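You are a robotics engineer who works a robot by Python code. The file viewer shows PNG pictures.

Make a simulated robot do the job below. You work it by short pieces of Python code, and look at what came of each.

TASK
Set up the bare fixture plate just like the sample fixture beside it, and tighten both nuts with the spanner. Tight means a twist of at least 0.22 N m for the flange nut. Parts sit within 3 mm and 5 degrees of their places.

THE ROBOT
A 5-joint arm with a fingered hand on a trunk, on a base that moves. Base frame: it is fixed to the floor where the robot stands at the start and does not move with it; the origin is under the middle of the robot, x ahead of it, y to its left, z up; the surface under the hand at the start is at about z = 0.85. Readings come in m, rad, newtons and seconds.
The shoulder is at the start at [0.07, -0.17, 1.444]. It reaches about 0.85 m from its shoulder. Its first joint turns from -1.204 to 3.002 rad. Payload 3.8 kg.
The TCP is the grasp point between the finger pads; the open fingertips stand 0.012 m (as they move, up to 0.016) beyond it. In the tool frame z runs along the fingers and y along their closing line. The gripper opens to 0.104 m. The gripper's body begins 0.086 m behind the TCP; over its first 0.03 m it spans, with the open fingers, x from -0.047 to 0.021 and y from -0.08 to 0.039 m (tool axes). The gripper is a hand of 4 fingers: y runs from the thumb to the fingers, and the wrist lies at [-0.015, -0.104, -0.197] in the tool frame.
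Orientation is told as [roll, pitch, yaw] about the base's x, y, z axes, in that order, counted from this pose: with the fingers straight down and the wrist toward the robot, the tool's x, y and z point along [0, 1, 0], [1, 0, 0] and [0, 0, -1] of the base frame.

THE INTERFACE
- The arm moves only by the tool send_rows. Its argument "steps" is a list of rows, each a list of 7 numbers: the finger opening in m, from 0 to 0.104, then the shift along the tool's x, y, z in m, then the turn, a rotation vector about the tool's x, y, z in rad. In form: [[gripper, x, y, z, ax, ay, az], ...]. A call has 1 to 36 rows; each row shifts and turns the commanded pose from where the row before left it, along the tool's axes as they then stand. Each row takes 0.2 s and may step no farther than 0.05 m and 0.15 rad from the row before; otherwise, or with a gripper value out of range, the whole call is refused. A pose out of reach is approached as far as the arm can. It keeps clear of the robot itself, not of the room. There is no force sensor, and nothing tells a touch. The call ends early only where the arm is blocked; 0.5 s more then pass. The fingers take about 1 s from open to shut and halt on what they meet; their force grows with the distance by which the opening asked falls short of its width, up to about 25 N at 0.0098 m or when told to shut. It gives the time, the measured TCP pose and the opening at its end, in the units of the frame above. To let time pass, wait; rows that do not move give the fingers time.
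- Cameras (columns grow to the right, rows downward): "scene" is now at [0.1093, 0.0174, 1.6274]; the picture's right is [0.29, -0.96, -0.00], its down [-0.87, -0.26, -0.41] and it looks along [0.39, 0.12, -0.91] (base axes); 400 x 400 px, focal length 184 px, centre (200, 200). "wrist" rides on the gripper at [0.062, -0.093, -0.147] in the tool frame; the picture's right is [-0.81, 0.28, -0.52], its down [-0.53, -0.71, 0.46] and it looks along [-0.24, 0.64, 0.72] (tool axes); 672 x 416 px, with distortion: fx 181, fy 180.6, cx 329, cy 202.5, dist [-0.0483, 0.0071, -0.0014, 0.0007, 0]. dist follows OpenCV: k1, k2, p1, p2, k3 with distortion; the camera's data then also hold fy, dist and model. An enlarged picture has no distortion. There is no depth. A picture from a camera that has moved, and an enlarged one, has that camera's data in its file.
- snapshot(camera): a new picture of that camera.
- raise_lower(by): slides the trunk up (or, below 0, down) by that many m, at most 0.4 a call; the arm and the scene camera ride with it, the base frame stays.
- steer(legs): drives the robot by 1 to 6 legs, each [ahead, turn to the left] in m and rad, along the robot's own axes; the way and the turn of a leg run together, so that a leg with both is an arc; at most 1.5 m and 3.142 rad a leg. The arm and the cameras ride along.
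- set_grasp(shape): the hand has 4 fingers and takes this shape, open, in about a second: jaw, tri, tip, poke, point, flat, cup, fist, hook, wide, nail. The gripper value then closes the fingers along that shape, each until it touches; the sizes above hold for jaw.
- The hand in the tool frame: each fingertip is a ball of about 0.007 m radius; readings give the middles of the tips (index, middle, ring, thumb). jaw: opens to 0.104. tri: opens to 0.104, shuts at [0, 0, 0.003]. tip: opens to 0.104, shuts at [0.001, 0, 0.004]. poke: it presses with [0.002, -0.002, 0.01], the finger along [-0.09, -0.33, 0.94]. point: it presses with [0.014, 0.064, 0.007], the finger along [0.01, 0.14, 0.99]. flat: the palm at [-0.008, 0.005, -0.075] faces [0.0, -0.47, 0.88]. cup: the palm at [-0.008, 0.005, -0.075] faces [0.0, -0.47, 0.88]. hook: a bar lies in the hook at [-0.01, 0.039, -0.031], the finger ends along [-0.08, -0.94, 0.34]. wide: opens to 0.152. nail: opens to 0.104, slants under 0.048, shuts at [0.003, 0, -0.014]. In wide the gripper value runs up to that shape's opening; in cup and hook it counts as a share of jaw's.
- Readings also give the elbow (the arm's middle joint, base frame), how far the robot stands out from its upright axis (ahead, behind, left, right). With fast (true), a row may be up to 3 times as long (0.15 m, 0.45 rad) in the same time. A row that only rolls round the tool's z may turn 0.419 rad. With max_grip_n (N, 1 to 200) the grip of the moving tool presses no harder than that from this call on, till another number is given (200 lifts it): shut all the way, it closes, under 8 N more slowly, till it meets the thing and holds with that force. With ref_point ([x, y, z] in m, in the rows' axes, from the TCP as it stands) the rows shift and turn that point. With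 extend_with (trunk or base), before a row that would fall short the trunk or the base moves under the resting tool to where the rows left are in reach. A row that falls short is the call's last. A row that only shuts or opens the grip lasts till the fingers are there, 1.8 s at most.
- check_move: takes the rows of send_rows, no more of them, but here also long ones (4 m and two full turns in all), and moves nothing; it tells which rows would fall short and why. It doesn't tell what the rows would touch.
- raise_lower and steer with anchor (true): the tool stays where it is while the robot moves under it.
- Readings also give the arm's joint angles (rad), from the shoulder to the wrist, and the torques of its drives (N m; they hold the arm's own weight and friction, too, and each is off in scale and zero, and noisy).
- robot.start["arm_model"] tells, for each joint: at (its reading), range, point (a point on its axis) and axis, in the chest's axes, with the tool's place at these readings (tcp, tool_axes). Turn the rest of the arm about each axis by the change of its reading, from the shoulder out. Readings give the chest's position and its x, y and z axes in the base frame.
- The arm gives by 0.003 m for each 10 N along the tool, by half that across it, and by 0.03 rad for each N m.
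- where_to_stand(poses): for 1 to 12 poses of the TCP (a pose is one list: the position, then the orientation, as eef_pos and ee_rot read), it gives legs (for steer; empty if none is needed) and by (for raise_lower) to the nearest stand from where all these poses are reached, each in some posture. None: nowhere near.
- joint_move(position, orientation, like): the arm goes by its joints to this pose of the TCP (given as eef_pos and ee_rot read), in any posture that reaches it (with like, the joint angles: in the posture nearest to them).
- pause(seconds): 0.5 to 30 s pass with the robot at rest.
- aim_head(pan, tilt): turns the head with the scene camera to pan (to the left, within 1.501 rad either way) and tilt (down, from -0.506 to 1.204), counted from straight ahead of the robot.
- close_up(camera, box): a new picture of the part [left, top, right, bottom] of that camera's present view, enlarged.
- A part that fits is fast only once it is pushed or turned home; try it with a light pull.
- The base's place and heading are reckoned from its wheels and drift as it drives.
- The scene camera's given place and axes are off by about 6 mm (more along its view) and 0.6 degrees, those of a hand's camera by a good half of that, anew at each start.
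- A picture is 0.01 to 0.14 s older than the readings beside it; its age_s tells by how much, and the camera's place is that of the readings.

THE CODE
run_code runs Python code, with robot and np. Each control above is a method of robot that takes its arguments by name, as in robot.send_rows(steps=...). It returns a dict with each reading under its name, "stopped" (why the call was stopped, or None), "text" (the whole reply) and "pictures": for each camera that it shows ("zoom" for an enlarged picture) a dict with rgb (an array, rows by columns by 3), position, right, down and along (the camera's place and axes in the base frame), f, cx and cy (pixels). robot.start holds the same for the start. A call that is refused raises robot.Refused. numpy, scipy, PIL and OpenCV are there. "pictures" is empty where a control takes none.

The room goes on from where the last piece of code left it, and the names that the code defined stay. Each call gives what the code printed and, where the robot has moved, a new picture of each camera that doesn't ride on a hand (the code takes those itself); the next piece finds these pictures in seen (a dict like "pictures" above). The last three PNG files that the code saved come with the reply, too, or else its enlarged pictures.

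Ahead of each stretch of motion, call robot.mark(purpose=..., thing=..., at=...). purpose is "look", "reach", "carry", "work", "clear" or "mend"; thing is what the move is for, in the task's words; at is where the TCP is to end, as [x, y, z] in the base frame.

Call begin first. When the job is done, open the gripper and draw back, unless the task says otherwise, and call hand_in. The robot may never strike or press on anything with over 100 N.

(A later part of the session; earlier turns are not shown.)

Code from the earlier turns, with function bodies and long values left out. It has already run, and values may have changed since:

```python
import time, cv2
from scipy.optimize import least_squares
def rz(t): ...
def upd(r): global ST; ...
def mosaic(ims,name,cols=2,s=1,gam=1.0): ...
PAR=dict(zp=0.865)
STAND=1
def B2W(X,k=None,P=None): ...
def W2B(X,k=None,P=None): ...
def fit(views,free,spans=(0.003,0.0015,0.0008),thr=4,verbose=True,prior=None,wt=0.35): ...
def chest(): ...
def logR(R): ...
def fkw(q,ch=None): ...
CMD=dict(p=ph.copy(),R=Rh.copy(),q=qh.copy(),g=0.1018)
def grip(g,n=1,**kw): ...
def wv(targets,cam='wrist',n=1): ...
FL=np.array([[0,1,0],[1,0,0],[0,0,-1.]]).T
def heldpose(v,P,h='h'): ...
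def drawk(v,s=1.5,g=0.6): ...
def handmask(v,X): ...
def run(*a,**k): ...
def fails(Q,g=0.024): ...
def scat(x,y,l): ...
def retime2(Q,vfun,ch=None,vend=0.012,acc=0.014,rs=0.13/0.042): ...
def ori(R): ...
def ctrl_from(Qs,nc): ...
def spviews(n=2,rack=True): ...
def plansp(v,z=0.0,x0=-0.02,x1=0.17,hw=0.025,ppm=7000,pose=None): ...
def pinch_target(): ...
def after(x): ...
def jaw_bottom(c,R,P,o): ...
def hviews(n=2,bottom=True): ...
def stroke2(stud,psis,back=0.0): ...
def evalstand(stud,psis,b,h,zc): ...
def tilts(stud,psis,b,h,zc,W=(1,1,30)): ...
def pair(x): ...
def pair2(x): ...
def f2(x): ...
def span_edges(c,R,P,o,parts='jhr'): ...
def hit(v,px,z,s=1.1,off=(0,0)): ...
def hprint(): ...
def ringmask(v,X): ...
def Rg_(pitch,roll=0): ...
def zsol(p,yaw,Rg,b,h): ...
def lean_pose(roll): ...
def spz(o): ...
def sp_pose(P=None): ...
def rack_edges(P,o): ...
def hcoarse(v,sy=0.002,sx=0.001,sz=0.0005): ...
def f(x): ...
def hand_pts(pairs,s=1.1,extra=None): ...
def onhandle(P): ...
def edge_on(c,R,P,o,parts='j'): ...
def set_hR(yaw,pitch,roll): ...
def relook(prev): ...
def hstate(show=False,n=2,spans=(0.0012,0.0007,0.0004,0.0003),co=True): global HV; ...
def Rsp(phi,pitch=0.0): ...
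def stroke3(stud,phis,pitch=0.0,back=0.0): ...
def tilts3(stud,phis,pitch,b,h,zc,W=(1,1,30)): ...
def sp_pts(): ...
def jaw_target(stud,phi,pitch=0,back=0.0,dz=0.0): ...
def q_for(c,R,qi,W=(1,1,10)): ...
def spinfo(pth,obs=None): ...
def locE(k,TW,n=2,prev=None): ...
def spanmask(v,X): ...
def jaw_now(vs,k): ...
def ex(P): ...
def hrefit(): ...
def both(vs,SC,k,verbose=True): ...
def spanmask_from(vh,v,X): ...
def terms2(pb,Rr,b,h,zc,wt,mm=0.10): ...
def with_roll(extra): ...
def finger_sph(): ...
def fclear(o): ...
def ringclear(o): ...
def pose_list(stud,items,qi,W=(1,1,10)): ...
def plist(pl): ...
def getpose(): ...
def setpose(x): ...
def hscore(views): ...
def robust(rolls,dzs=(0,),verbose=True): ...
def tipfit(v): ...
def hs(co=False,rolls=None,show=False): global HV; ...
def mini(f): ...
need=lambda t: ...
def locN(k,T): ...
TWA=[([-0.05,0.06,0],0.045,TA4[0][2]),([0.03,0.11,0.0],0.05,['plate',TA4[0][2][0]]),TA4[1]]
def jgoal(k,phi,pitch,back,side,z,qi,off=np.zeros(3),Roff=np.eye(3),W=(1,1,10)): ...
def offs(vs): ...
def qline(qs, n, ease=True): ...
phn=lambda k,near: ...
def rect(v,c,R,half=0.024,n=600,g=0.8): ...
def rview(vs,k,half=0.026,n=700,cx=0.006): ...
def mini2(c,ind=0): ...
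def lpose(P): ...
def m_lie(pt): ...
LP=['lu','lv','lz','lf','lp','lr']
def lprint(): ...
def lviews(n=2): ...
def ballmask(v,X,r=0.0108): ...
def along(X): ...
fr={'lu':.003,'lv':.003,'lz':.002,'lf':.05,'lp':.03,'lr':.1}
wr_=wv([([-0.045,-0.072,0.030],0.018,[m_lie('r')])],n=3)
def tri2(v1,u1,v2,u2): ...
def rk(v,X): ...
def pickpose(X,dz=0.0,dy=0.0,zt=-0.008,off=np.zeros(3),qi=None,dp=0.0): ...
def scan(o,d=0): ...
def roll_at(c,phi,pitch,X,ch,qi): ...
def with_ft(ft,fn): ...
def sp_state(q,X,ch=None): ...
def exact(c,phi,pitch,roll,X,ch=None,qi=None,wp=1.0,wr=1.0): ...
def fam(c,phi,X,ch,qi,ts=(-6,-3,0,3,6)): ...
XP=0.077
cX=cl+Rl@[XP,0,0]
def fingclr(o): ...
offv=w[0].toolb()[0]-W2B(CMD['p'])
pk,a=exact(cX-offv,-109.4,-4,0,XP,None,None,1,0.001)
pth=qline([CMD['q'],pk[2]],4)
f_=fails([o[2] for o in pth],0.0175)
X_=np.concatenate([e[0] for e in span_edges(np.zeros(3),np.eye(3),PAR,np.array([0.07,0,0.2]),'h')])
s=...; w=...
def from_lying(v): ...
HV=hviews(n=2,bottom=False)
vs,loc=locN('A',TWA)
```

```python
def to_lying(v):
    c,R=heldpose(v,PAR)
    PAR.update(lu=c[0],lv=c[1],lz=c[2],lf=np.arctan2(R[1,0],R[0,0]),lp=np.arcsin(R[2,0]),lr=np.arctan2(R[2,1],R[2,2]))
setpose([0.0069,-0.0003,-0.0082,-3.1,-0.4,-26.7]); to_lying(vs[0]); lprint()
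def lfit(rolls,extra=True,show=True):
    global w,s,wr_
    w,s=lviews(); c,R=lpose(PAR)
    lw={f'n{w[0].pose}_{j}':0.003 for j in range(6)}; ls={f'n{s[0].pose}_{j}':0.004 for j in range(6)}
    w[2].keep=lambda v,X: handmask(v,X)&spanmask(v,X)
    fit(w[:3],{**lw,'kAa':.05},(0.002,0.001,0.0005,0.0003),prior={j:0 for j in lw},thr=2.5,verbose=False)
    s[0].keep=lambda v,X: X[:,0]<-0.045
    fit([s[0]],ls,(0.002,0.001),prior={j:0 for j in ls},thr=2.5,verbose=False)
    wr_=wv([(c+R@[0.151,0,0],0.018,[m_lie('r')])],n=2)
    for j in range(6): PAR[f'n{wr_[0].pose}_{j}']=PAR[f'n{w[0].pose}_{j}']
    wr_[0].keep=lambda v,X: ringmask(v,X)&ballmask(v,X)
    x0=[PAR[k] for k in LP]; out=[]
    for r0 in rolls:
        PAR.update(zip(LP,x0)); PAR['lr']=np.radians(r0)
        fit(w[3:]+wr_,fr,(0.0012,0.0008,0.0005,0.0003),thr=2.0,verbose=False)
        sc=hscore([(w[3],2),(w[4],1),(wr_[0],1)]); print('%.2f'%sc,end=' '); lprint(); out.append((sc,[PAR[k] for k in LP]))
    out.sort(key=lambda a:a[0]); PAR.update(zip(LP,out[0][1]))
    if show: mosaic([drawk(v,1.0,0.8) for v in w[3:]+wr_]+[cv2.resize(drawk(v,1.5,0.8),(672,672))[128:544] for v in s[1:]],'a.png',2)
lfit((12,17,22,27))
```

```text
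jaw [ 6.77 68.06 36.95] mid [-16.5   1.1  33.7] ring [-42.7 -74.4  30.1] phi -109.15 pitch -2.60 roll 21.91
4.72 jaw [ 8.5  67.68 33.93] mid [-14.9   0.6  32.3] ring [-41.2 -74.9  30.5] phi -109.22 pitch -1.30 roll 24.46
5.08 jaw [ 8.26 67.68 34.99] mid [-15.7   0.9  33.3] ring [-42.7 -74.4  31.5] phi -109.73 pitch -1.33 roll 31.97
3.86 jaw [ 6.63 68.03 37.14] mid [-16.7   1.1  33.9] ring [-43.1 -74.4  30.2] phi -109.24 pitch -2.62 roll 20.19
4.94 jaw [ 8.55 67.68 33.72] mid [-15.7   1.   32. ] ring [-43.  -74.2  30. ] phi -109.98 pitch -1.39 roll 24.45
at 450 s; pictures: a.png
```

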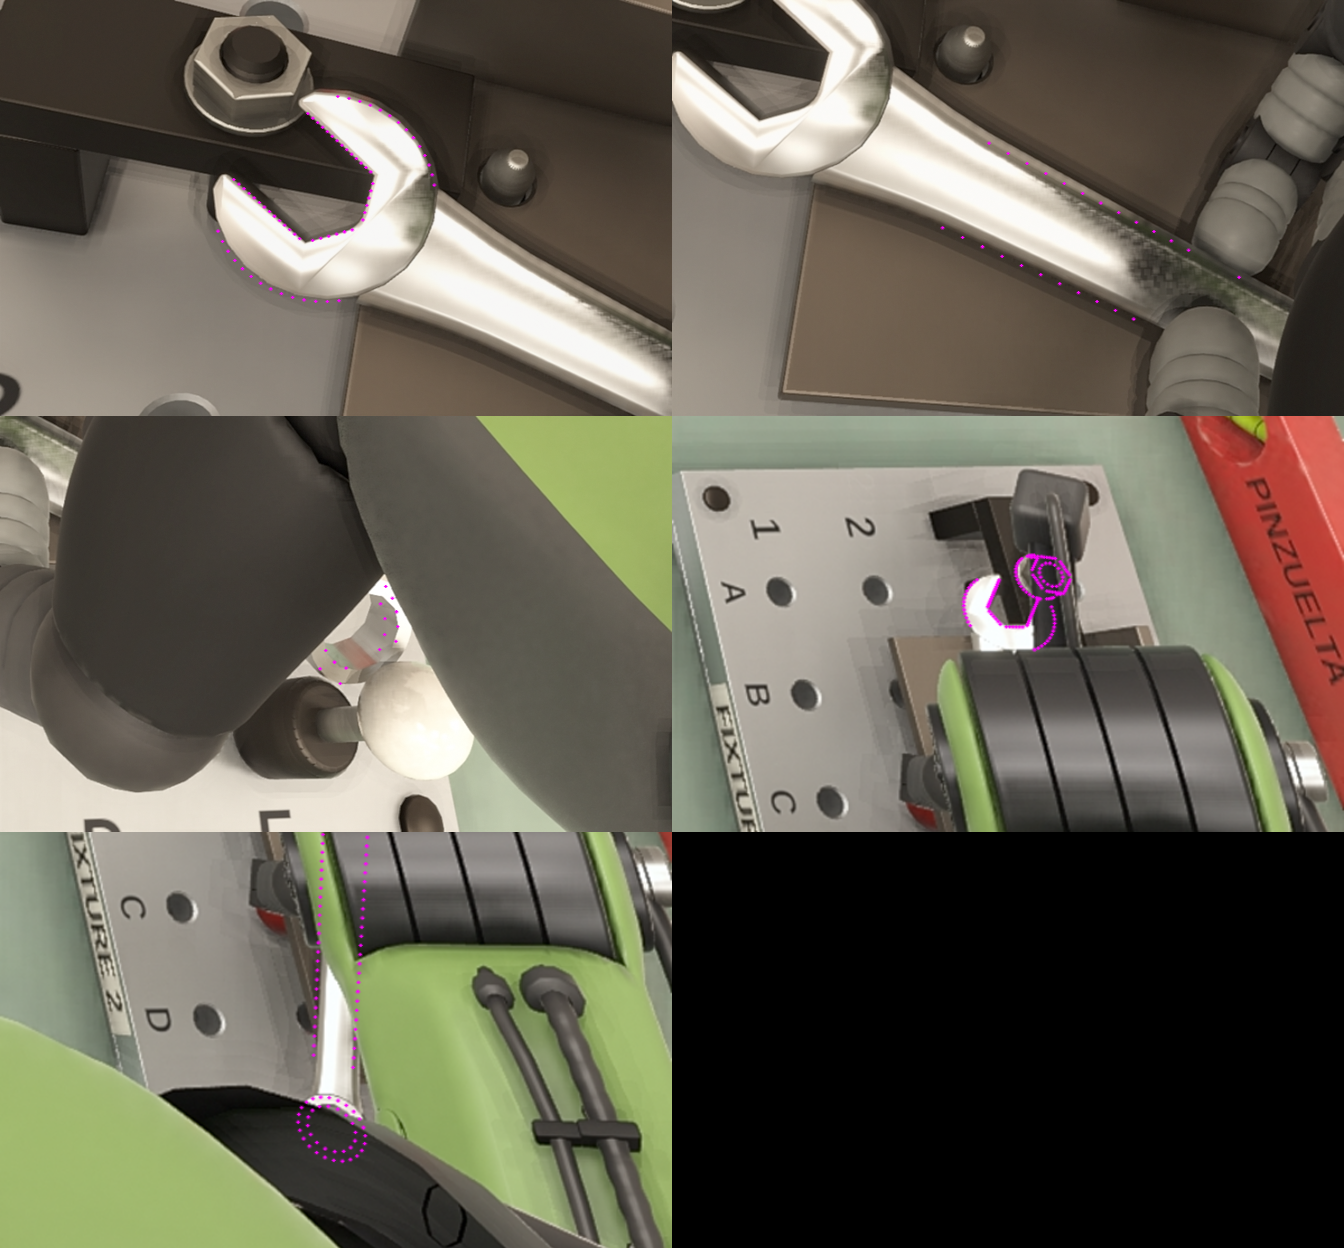

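```python
o_,_=w[3].camb(PAR); c_=np.array([0.00663,0.06803,0.03714+0.0027]); d_=(c_-o_)/np.linalg.norm(c_-o_)
out=[]
for z in(0.042,0.0435,0.045):
  for r0 in(-12,-6,0,6):
    t=(z+0.0027-o_[2])/d_[2]; c=o_+t*d_
    PAR.update(lu=c[0],lv=c[1],lz=z,lf=np.radians(-108.5),lp=np.arcsin((0.0315-z)/0.151),lr=np.radians(r0))
    fit(w[3:]+wr_,fr,(0.0012,0.0008,0.0005,0.0003),thr=2.0,verbose=False)
    sc=hscore([(w[3],2),(w[4],1),(wr_[0],1)]); print('%.2f'%sc,end=' '); lprint(); out.append((sc,[PAR[k] for k in LP]))
out.sort(key=lambda a:a[0]); PAR.update(zip(LP,out[0][1]))
mosaic([drawk(v,1.0,0.8) for v in w[3:]+wr_]+[cv2.resize(drawk(v,1.5,0.8),(672,672))[128:544] for v in s[1:2]],'a.png',2)
```

```text
4.92 jaw [ 3.68 68.69 43.6 ] mid [-19.3   1.7  38.4] ring [-45.1 -73.8  32.5] phi -108.90 pitch -4.21 roll -11.33
4.63 jaw [ 4.17 68.79 42.11] mid [-19.    1.9  37.4] ring [-45.1 -73.6  32. ] phi -109.10 pitch -3.84 roll -3.72
4.52 jaw [ 4.04 68.75 42.22] mid [-17.4   1.3  36.8] ring [-41.5 -74.8  30.7] phi -107.62 pitch -4.37 roll 2.78
4.21 jaw [ 4.68 68.32 40.35] mid [-17.7   1.1  36.1] ring [-42.8 -74.7  31.3] phi -108.37 pitch -3.42 roll 12.06
4.90 jaw [ 3.24 68.8  44.57] mid [-19.6   1.8  38.8] ring [-45.3 -73.7  32.4] phi -108.81 pitch -4.62 roll -11.81
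4.88 jaw [ 1.88 69.25 46.66] mid [-20.2   2.1  40.1] ring [-45.1 -73.6  32.6] phi -108.19 pitch -5.33 roll -6.33
4.57 jaw [ 1.9  69.3  45.95] mid [-20.3   2.2  39.3] ring [-45.3 -73.4  31.9] phi -108.29 pitch -5.35 roll 2.26
4.57 jaw [ 3.87 68.44 42.15] mid [-18.7   1.3  37.8] ring [-44.1 -74.4  32.9] phi -108.58 pitch -3.53 roll 12.97
4.90 jaw [ 2.33 69.08 46.17] mid [-19.6   1.9  39.3] ring [-44.4 -73.8  31.6] phi -108.12 pitch -5.54 roll -10.89
5.15 jaw [ 0.59 69.41 49.37] mid [-21.5   2.4  41.4] ring [-46.5 -73.1  32.5] phi -108.27 pitch -6.41 roll -4.79
4.29 jaw [ 1.38 69.18 46.61] mid [-20.5   2.   39.6] ring [-45.1 -73.7  31.7] phi -108.03 pitch -5.68 roll 3.11
4.23 jaw [ 1.19 69.05 46.8 ] mid [-20.6   1.9  39.6] ring [-45.1 -73.9  31.5] phi -107.94 pitch -5.80 roll 3.38
at 450 s; pictures: a.png
```

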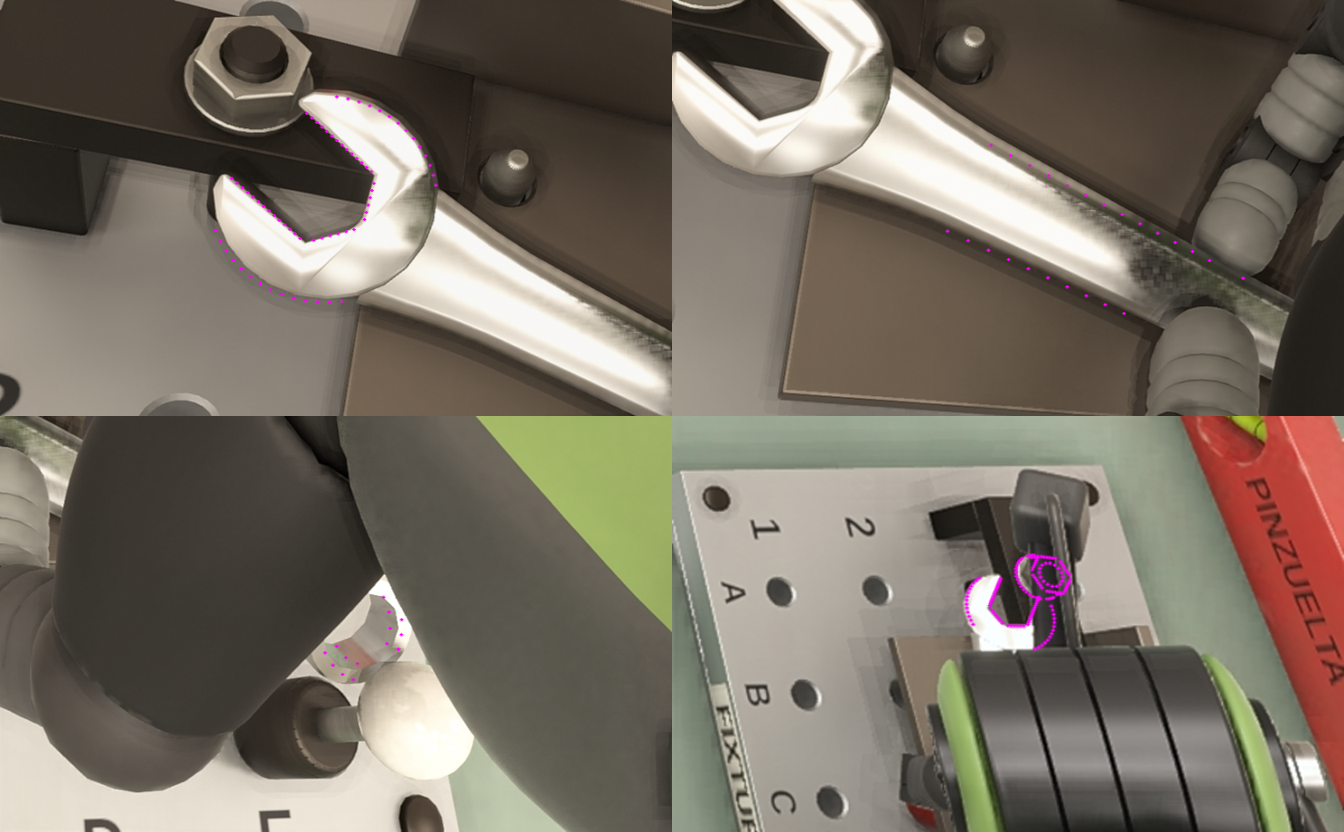

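```python
out=[]
for z in(0.039,0.041,0.043):
  for r0 in(36,44,52):
    t=(z+0.002-o_[2])/d_[2]; c=o_+t*d_+rz(np.radians(-109))@[0,0.0027*np.sin(np.radians(r0))-0.001,0]
    PAR.update(lu=c[0],lv=c[1],lz=z,lf=np.radians(-109),lp=np.arcsin((0.033-z)/0.151),lr=np.radians(r0))
    fit(w[3:]+wr_,fr,(0.0015,0.001,0.0008,0.0005,0.0003),thr=2.0,verbose=False)
    sc=hscore([(w[3],2),(w[4],1),(wr_[0],1)]); print('%.2f'%sc,end=' '); lprint(); out.append((sc,[PAR[k] for k in LP]))
out.sort(key=lambda a:a[0]); PAR.update(zip(LP,out[0][1]))
mosaic([drawk(v,1.0,0.8) for v in w[3:]+wr_]+[cv2.resize(drawk(v,1.5,0.8),(672,672))[128:544] for v in s[1:2]],'a.png',2)
```

```text
3.93 jaw [ 6.94 67.84 38.07] mid [-16.6   0.9  35.7] ring [-43.2 -74.5  32.9] phi -109.39 pitch -1.94 roll 36.36
3.96 jaw [ 6.88 67.85 38.22] mid [-16.6   0.9  35.7] ring [-43.1 -74.5  32.9] phi -109.35 pitch -2.01 roll 36.74
3.87 jaw [ 6.3  67.94 39.72] mid [-16.8   0.9  36.6] ring [-42.9 -74.7  33. ] phi -109.04 pitch -2.56 roll 40.18
3.49 jaw [ 6.51 67.93 38.92] mid [-16.9   0.9  36.1] ring [-43.2 -74.5  32.9] phi -109.23 pitch -2.27 roll 36.31
3.77 jaw [ 6.48 67.91 39.21] mid [-16.8   0.9  36.3] ring [-43.  -74.6  32.9] phi -109.15 pitch -2.38 roll 38.61
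3.79 jaw [ 6.26 67.95 39.78] mid [-16.9   0.9  36.6] ring [-43.  -74.6  33. ] phi -109.04 pitch -2.58 roll 39.96
3.91 jaw [ 6.5  67.92 39.05] mid [-16.8   0.9  36.2] ring [-43.1 -74.6  32.9] phi -109.20 pitch -2.32 roll 37.52
3.76 jaw [ 6.35 67.94 39.5 ] mid [-16.9   0.9  36.4] ring [-43.  -74.6  33. ] phi -109.09 pitch -2.48 roll 38.97
4.33 jaw [ 4.83 68.21 43.03] mid [-17.7   1.   38.3] ring [-43.  -74.6  33. ] phi -108.53 pitch -3.81 roll 49.66
at 450 s; pictures: a.png
```

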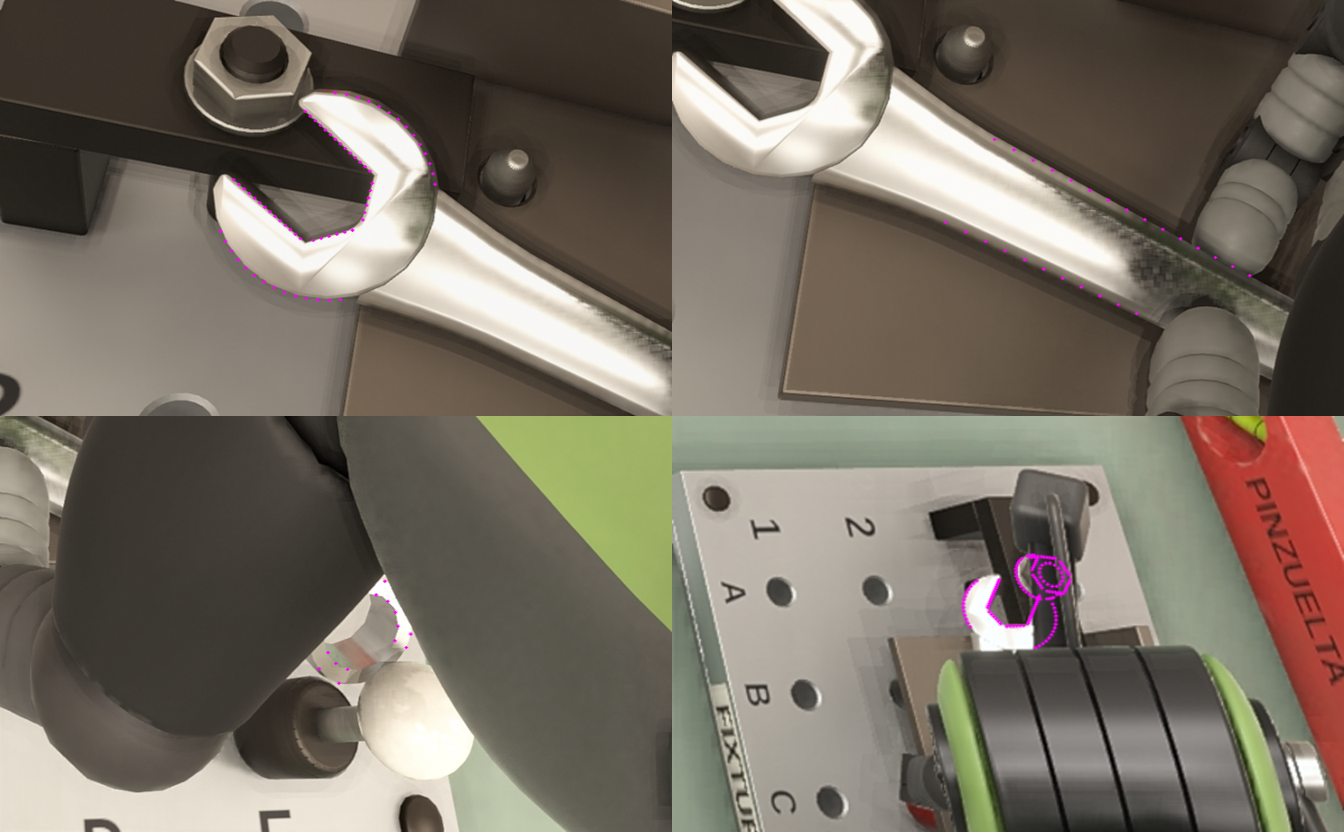

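```python
c,R=lpose(PAR)
t_=wv([(c+R@[0.006,0,0],0.018,[]),(c+R@[0.07,0,0],0.018,[]),(c+R@[0.151,0,0],0.018,[])],n=4)
def raw(v,x0,y0,x1,y1,s=3,g=0.8):
    a=(255*(np.clip(np.asarray(v.p['rgb'],np.float32),0,255)/255)**g).astype(np.uint8)[y0:y1,x0:x1]
    return cv2.resize(a,None,fx=s,fy=s,interpolation=cv2.INTER_CUBIC)
mosaic([raw(t_[0],180,60,480,330,2.4,1.3),raw(t_[1],180,60,480,330,2.4,1.0),raw(t_[2],260,110,460,290,3.6,1.3)],'a.png',2)
t2=wv([(c,0.02,[]),(c+R@[0.13,0,0],0.02,[])],'scene',n=4)
mosaic([raw(t2[0],110,110,290,290,4,1.3),raw(t2[1],110,110,290,290,4,1.3)],'b.png',2)
```

```text
at 450 s; pictures: a.png, b.png
```

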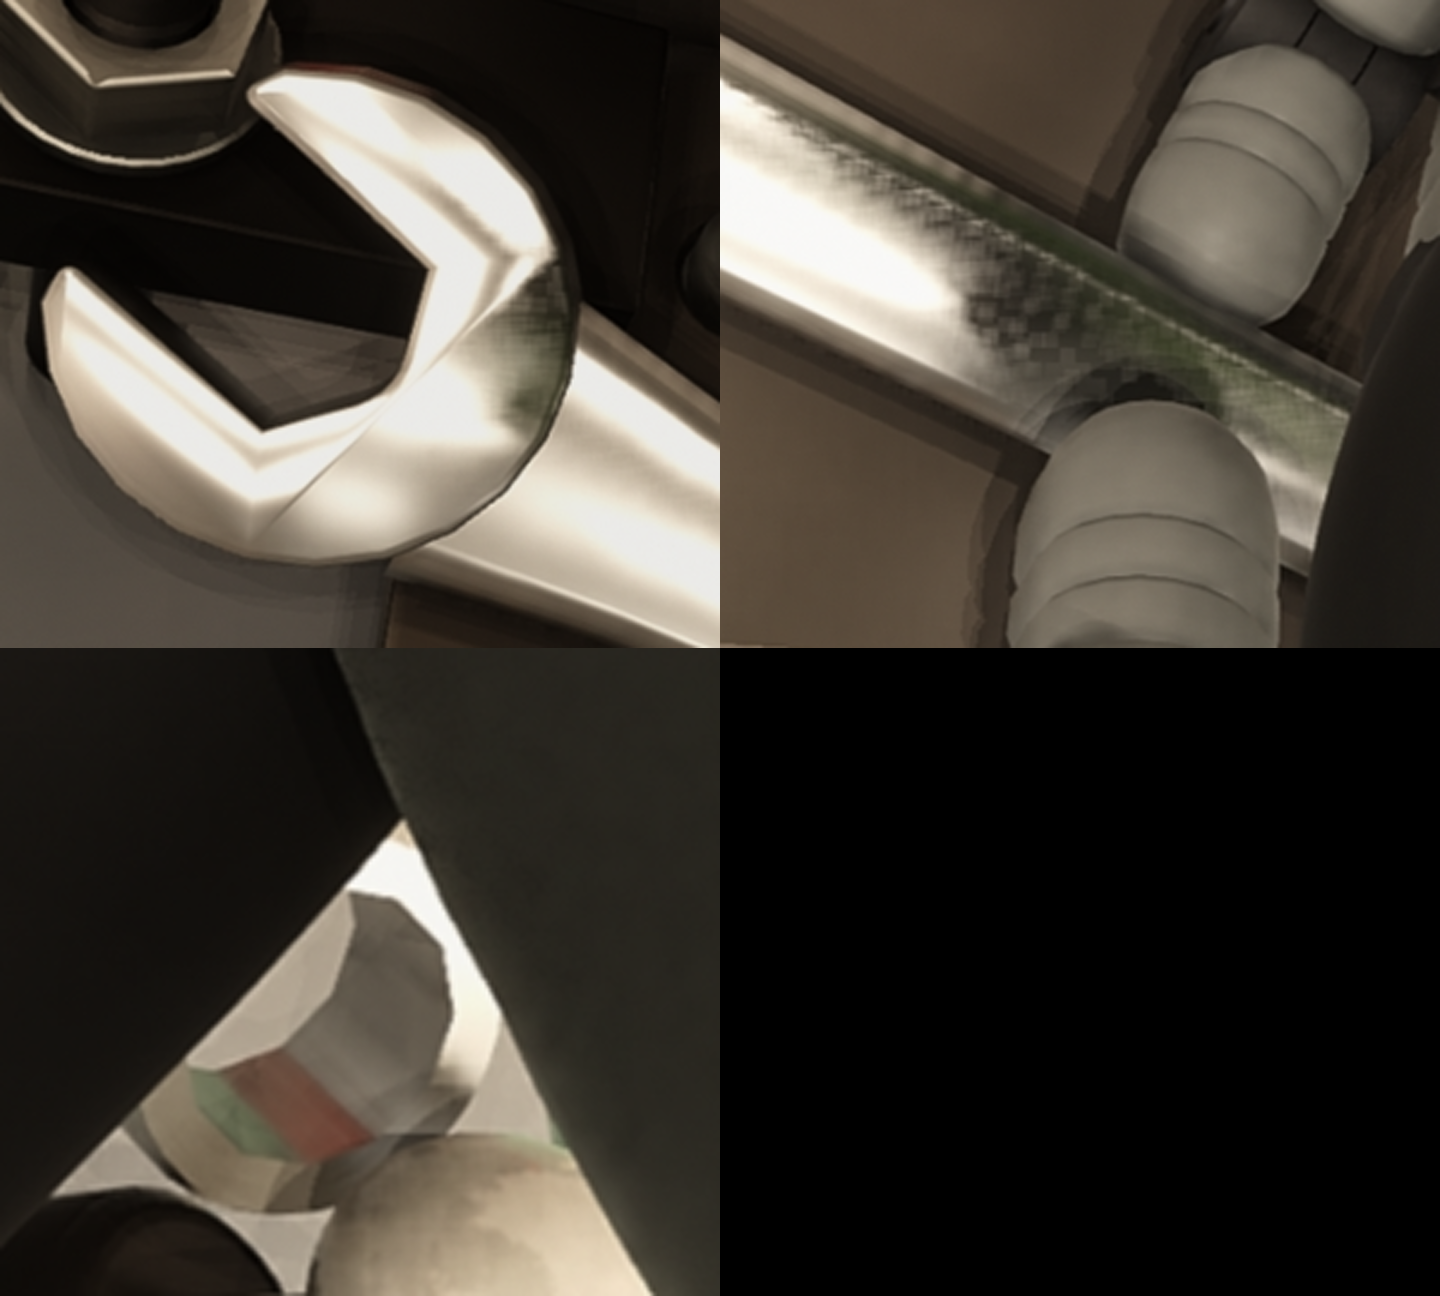

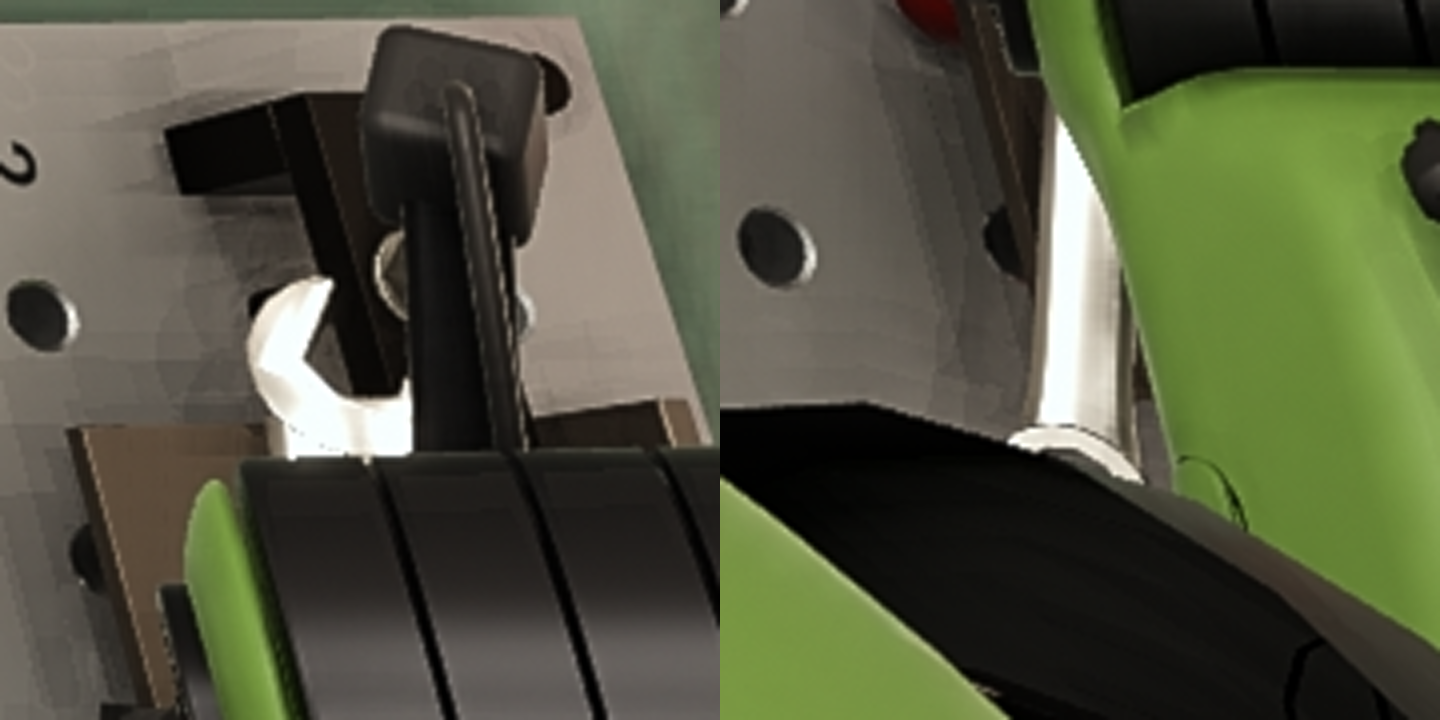

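```python
grip(0.0175)
PAR.update(lu=0.0058,lv=0.0682,lz=0.0408,lf=np.radians(-109.2),lp=np.radians(-3.9),lr=np.radians(13))
lfit((10,16,22))
```

```text
t 451.4 bench mm [-18.7  -5.1  25.4] err mm [ 1.9 -0.4  0.1] rot err [ 4. -3. -3.] yaw -22.0 tilt 5.7 open 0.0174 chest z 1.4781 tq [-0.32, 8.36, 2.85, -0.34, 0.04]
tips [[3.1, 14.3, -15.4], [-9.5, -2.8, -53.1], [-25.7, -6.2, -60.3], [2.0, -16.2, -15.6]]
4.64 jaw [ 6.06 68.62 39.27] mid [-17.1   1.6  35.9] ring [-43.3 -73.9  32.1] phi -109.08 pitch -2.70 roll 12.87
4.24 jaw [ 5.88 68.5  39.8 ] mid [-17.    1.5  35.4] ring [-42.9 -74.1  30.4] phi -108.87 pitch -3.57 roll 25.41
4.13 jaw [ 6.1  68.32 39.04] mid [-16.8   1.3  34.8] ring [-42.6 -74.3  30.1] phi -108.87 pitch -3.38 roll 31.34
at 451 s; pictures: scene, a.png
```

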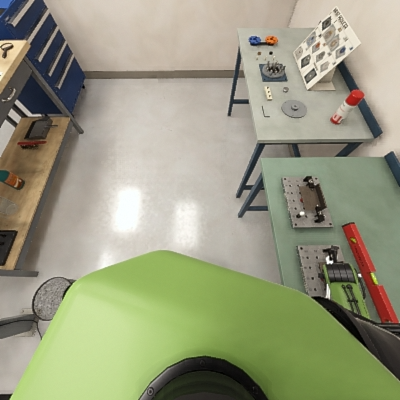

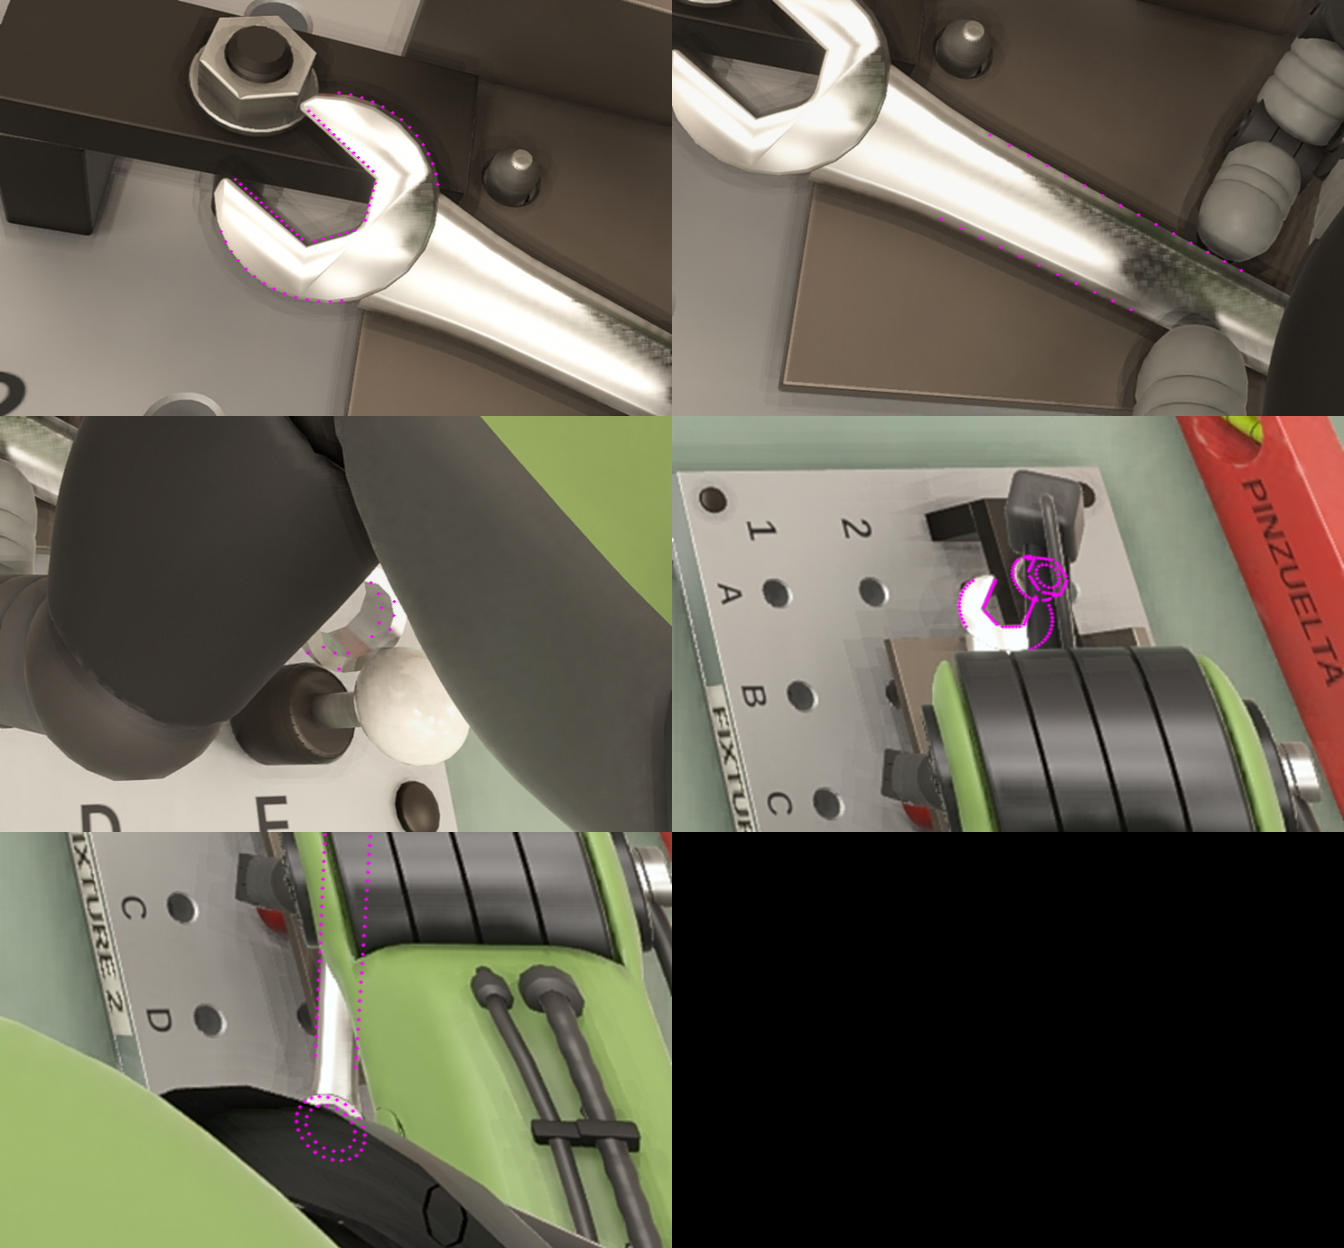

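```python
lprint(); cl,Rl=lpose(PAR)
def tcp_goal(tcp,yaw,pitch,qi=None):
    # tool pose by TCP (bench), bearing of tool -x (deg) and its rise (deg); roll as the arm gives it
    q=np.array(CMD['q'] if qi is None else qi,float); ch=chest(); Rs=rz(-PAR['sa%d'%STAND])
    def st(q):
        p,R=fkw(q,ch); R=Rs@R; return W2B(p),np.degrees([np.arctan2(-R[1,0],-R[0,0]),np.arcsin(-R[2,0]),np.arcsin(R[2,1])])
    def f(q):
        p,a=st(q); return np.r_[(p-tcp)*1e3,(a[0]-yaw+180)%360-180,a[1]-pitch]
    q=least_squares(f,q,xtol=1e-10,ftol=1e-10).x
    return [*fkw(q,ch),q]
def tstate(o):
    R=rz(-PAR['sa%d'%STAND])@o[1]; return W2B(o[0]),np.degrees([np.arctan2(-R[1,0],-R[0,0]),np.arcsin(-R[2,0]),np.arcsin(R[2,1])])
p0,a0=tstate([CMD['p'],CMD['R']]); print(p0*1e3,a0)
g_=tcp_goal(p0+[-0.0055,-0.0005,0.0003],a0[0]+11,a0[1]+1.5); print(tstate(g_))
pth=qline([CMD['q'],g_[2]],6)
for o in pth: print((W2B(o[0])*1e3).round(1),tstate(o)[1].round(1),fingclr(o).round(1))
f_=fails([o[2] for o in pth],0.0085); print(f_)
if not f_[0]:
    robot.mark(purpose='mend',thing='spanner leaning on the clamp: lay it flat',at=[float(x) for x in g_[0]])
    grip(0.0085,max_grip_n=3)
    run(pth,0.0085); print(ST['fingertips'])
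    t_=wv([([-0.012,0.04,0.035],0.04,[])],n=2); mosaic([raw(t_[0],0,0,672,416,2)],'a.png',1)
```

```text
jaw [ 6.1  68.32 39.04] mid [-16.8   1.3  34.8] ring [-42.6 -74.3  30.1] phi -108.87 pitch -3.38 roll 31.34
[-20.6006  -4.7908  25.2806] [-111.973    -2.5685   -5.1307]
(array([-0.0261, -0.0053,  0.0256]), array([-100.973 ,   -1.0685,   -5.4725]))
[-21.   -4.7  25.2] [-110.6   -2.4   -5.1] [ 5.9 -0.7 26.4 -0.5]
[-21.9  -4.8  25.2] [-108.7   -2.1   -5.2] [ 6.2 -0.7 27.1 -1.3]
[-23.1  -4.9  25.3] [-106.5   -1.8   -5.3] [ 6.8 -0.7 28.1 -2.3]
[-24.3  -5.1  25.4] [-104.2   -1.5   -5.4] [ 7.4 -0.6 29.1 -3.3]
[-25.4  -5.2  25.5] [-102.3   -1.2   -5.4] [ 8.1 -0.6 30.  -4.2]
[-26.1  -5.3  25.6] [-101.    -1.1   -5.5] [ 8.7 -0.5 30.7 -4.8]
([], '')
t 452.9 bench mm [-18.3  -5.6  25.6] err mm [ 2.3 -0.8  0.3] rot err [ 1. -2. -4.] yaw -22.1 tilt 5.7 open 0.0113 chest z 1.4781 tq [-0.36, 6.79, 2.77, 0.0, 0.0]
tips [[3.1, 10.8, -15.5], [-8.4, -4.2, -53.2], [-25.3, -6.1, -60.8], [2.1, -12.6, -16.3]]
t 454.6 bench mm [-26.1  -5.8  26.4] err mm [ 0.  -0.5  0.8] rot err [ 3.  0. -1.] yaw -11.0 tilt 5.6 open 0.01 chest z 1.4781 tq [-0.61, 8.52, 3.43, 0.02, 0.04]
[[0.0037, 0.0119, -0.0148], [-0.0084, -0.0042, -0.0532], [-0.0253, -0.0061, -0.0608], [0.001, -0.0123, -0.0162]]
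at 455 s; pictures: scene, a.png
```

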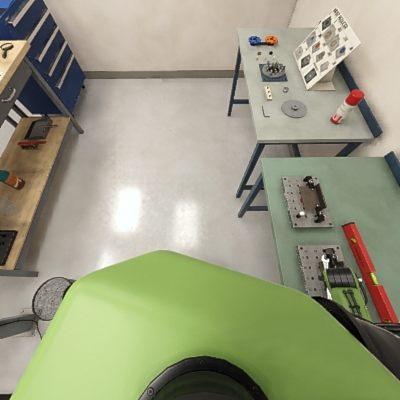

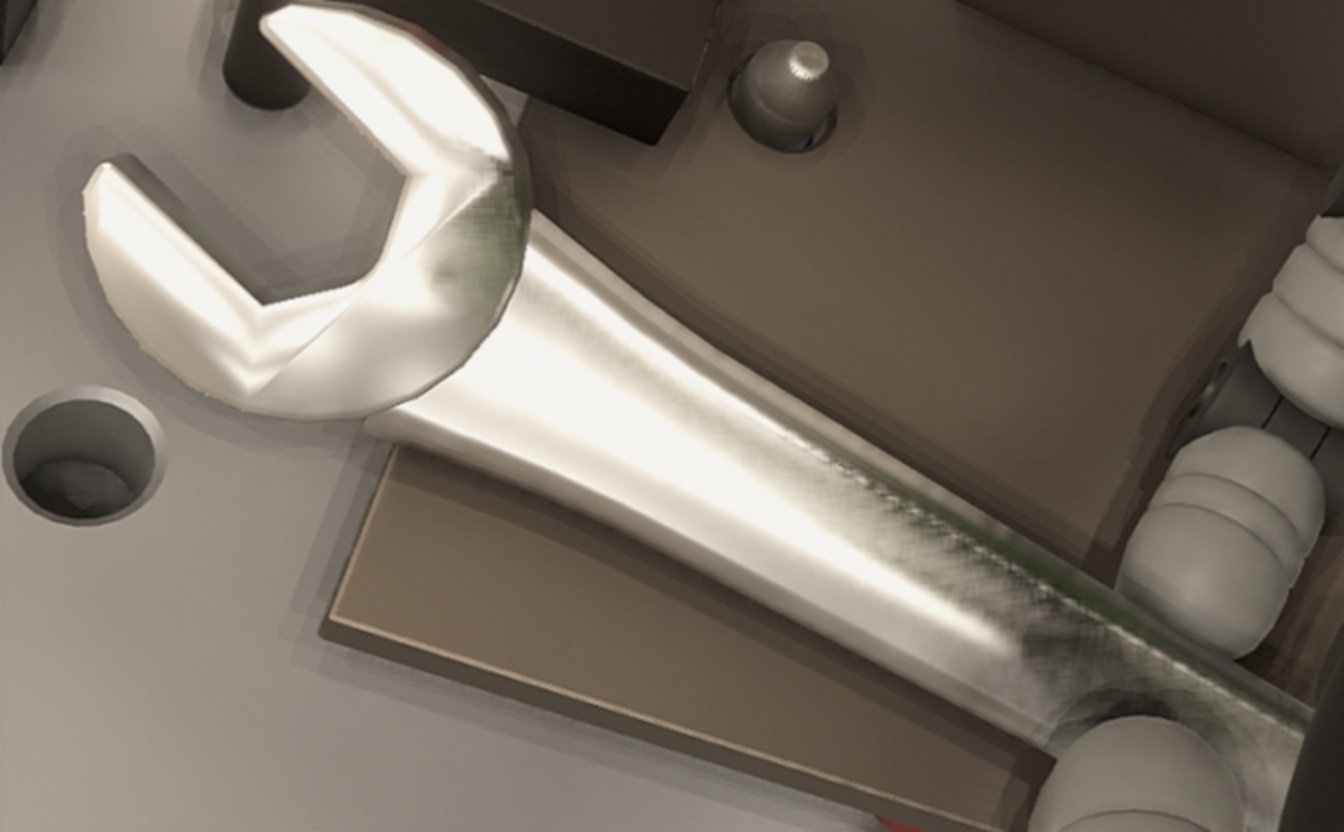

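```python
PAR.update(lu=-0.0125,lv=0.0705,lz=0.038,lf=np.radians(-98.3),lp=np.radians(-1.5),lr=np.radians(40))
lfit((35,42,50))
```

```text
4.32 jaw [-11.43  70.07  36.53] mid [-22.7  -0.   35. ] ring [-35.5 -79.   33.3] phi -99.17 pitch -1.24 roll 26.99
4.60 jaw [-11.16  69.94  36.33] mid [-22.2  -0.2  34.6] ring [-34.6 -79.2  32.6] phi -98.92 pitch -1.42 roll 31.57
4.83 jaw [-12.79  71.17  39.83] mid [-23.5   1.   37.9] ring [-35.5 -78.1  35.7] phi -98.66 pitch -1.57 roll 54.60
at 455 s; pictures: a.png
```

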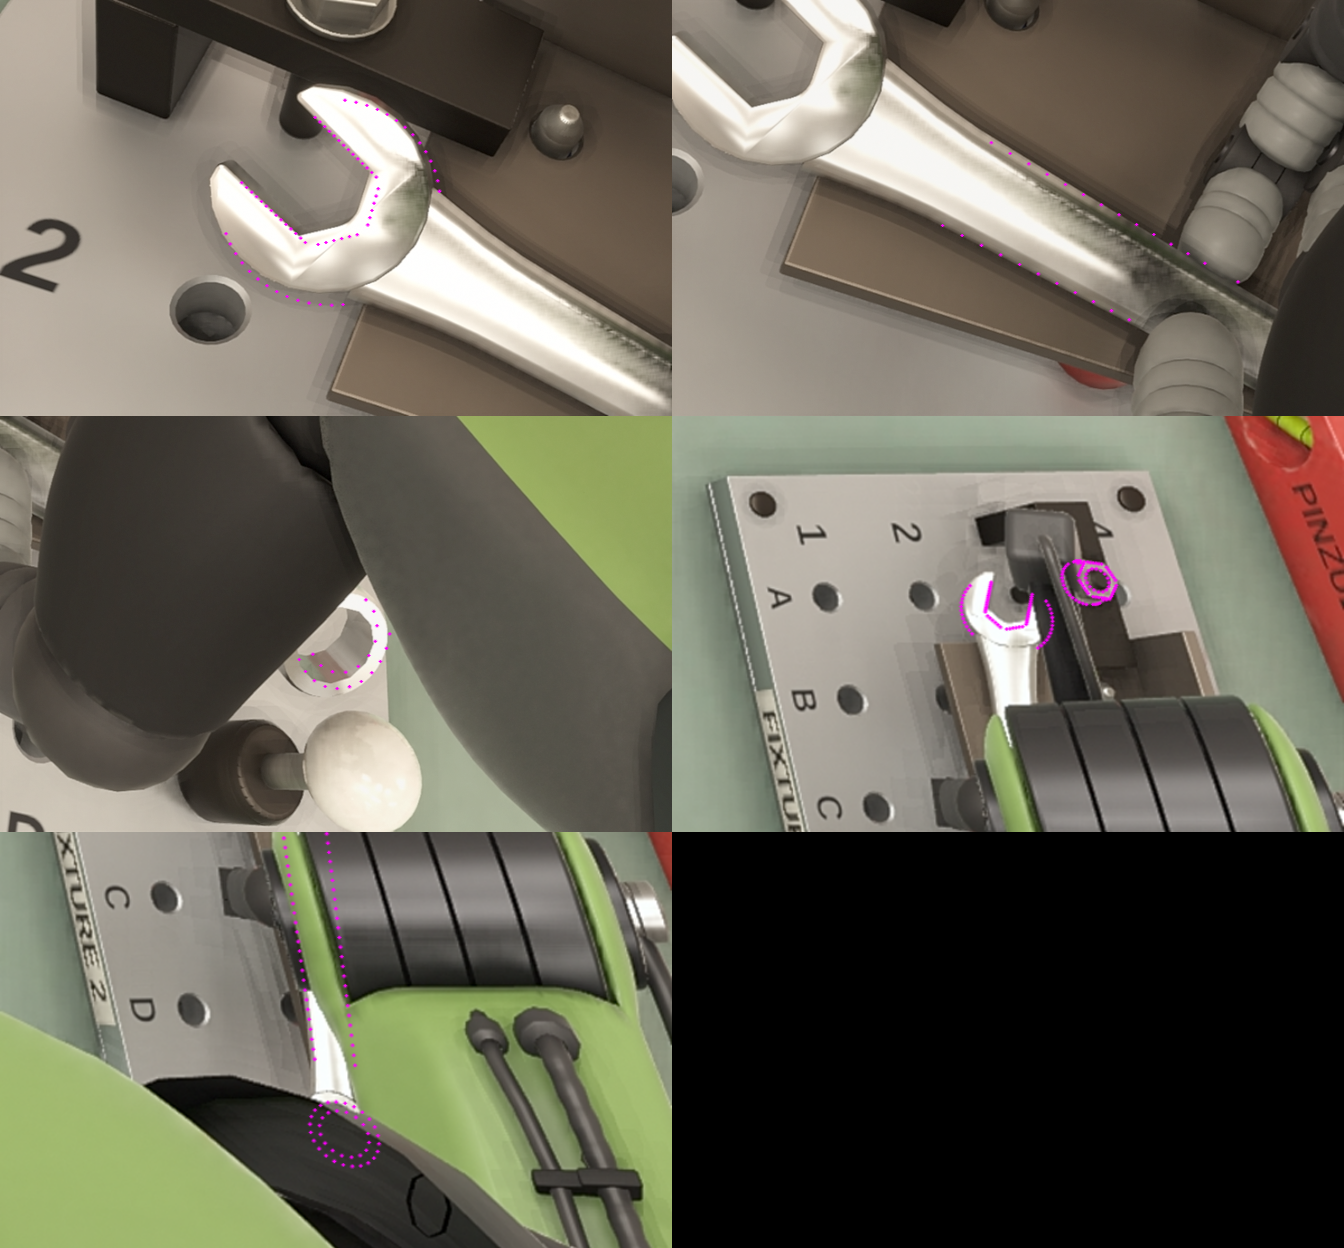

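```python
grip(0.020)
PAR.update(lu=-0.0095,lv=0.0708,lz=0.0337,lf=np.radians(-98.8),lp=np.radians(-0.2),lr=np.radians(0))
lfit((0,5))
```

```text
t 455.8 bench mm [-26.   -6.   26.5] err mm [ 0.  -0.6  0.8] rot err [ 3.  0. -1.] yaw -11.0 tilt 5.6 open 0.0205 chest z 1.4781 tq [-0.54, 8.38, 3.18, -0.05, 0.07]
tips [[3.3, 17.0, -15.2], [-8.4, -4.2, -53.2], [-25.3, -6.1, -60.8], [1.5, -16.4, -16.3]]
4.55 jaw [-9.74 71.78 32.82] mid [-20.8   1.7  33.7] ring [-33.3 -77.3  34.7] phi -98.99 pitch 0.70 roll 2.06
4.77 jaw [-8.9  71.78 31.86] mid [-20.9   1.8  33.4] ring [-34.5 -77.   35.2] phi -99.76 pitch 1.26 roll 5.90
at 456 s; pictures: scene, a.png
```

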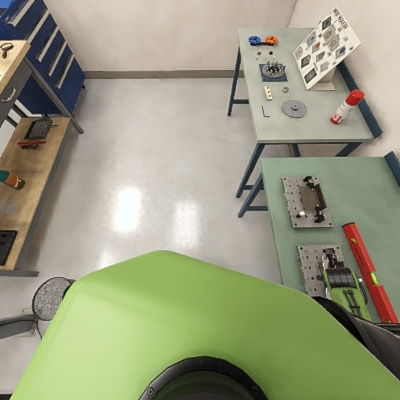

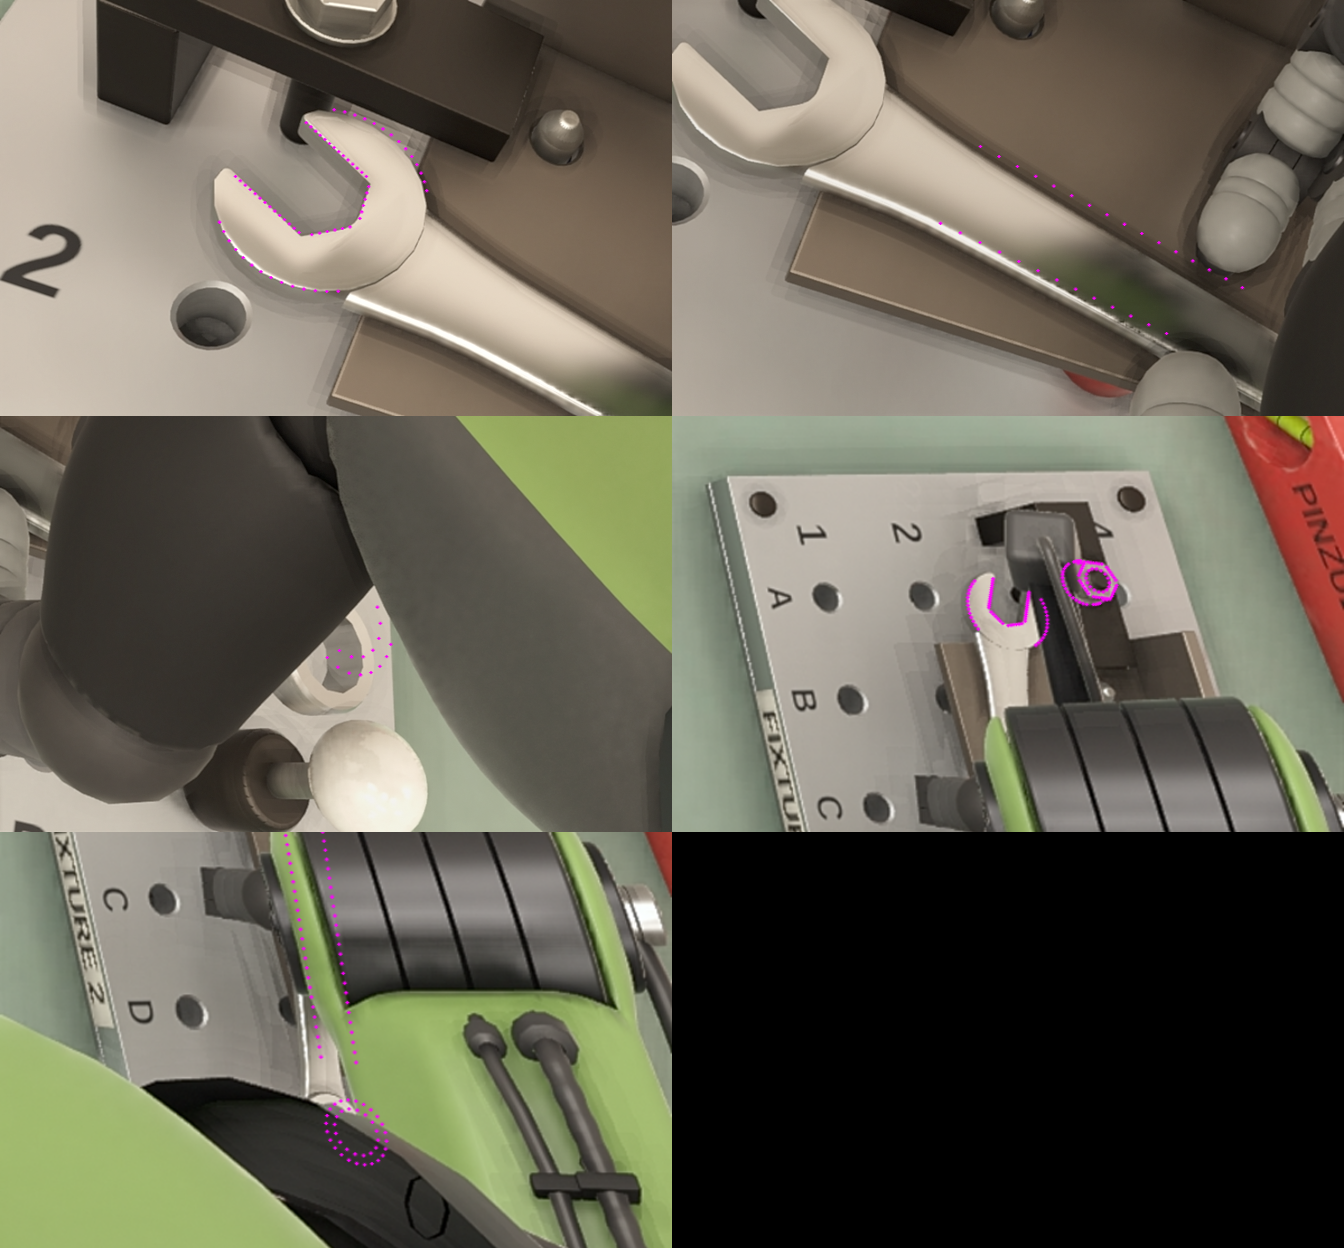

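```python
PAR.update(lu=-0.0105,lv=0.0716,lz=0.0334,lf=np.radians(-100.6),lp=np.radians(-0.15),lr=0.0)
fr0={'lu':.003,'lv':.003,'lz':.0002,'lf':.05,'lp':.002,'lr':.005}
fit(w[3:]+wr_,fr0,(0.0015,0.001,0.0006,0.0004),thr=2.0); lprint()
fit(w[3:]+wr_,fr,(0.0005,0.0003),thr=2.0); lprint(); print(hscore([(w[3],2),(w[4],1),(wr_[0],1)]))
mosaic([drawk(v,1.0,0.8) for v in w[3:]+wr_]+[cv2.resize(drawk(v,1.5,0.8),(672,672))[128:544] for v in s[1:2]],'a.png',2)
from_lying(w[0]); hprint(); print('tcp',w[0].toolb()[0]*1e3, 'cmd',W2B(CMD['p'])*1e3)
```

```text
views [(68, 0.6), (22, 0.99), (9, 1.36)]
lu=-10.22(0.09)  lv=71.87(0.05)  lz=33.27(0.16)  lf=-1754.73(1.01)  lp=-2.36(1.37)  lr=-5.82(3.88)
jaw [-10.22  71.87  33.27] mid [-23.2   2.1  33.1] ring [-37.8 -76.6  32.9] phi -100.54 pitch -0.14 roll -0.33
views [(68, 0.53), (22, 0.69), (8, 0.75)]
lu=-9.89(0.36)  lv=71.85(0.05)  lz=32.49(0.69)  lf=-1757.76(2.54)  lp=3.60(5.16)  lr=-12.80(9.59)
jaw [-9.89 71.85 32.49] mid [-23.1   2.1  32.7] ring [-38.  -76.5  33. ] phi -100.71 pitch 0.21 roll -0.73
3.6060733282324446
   jaw [78.65  0.45 -4.96] pinch [ 7.68  0.83 -6.81] yaw -0.31 pitch -1.50 roll -4.62
tcp [-25.9889  -5.0131  25.8713] cmd [-26.0524  -5.3887  25.7023]
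at 456 s; pictures: a.png
```

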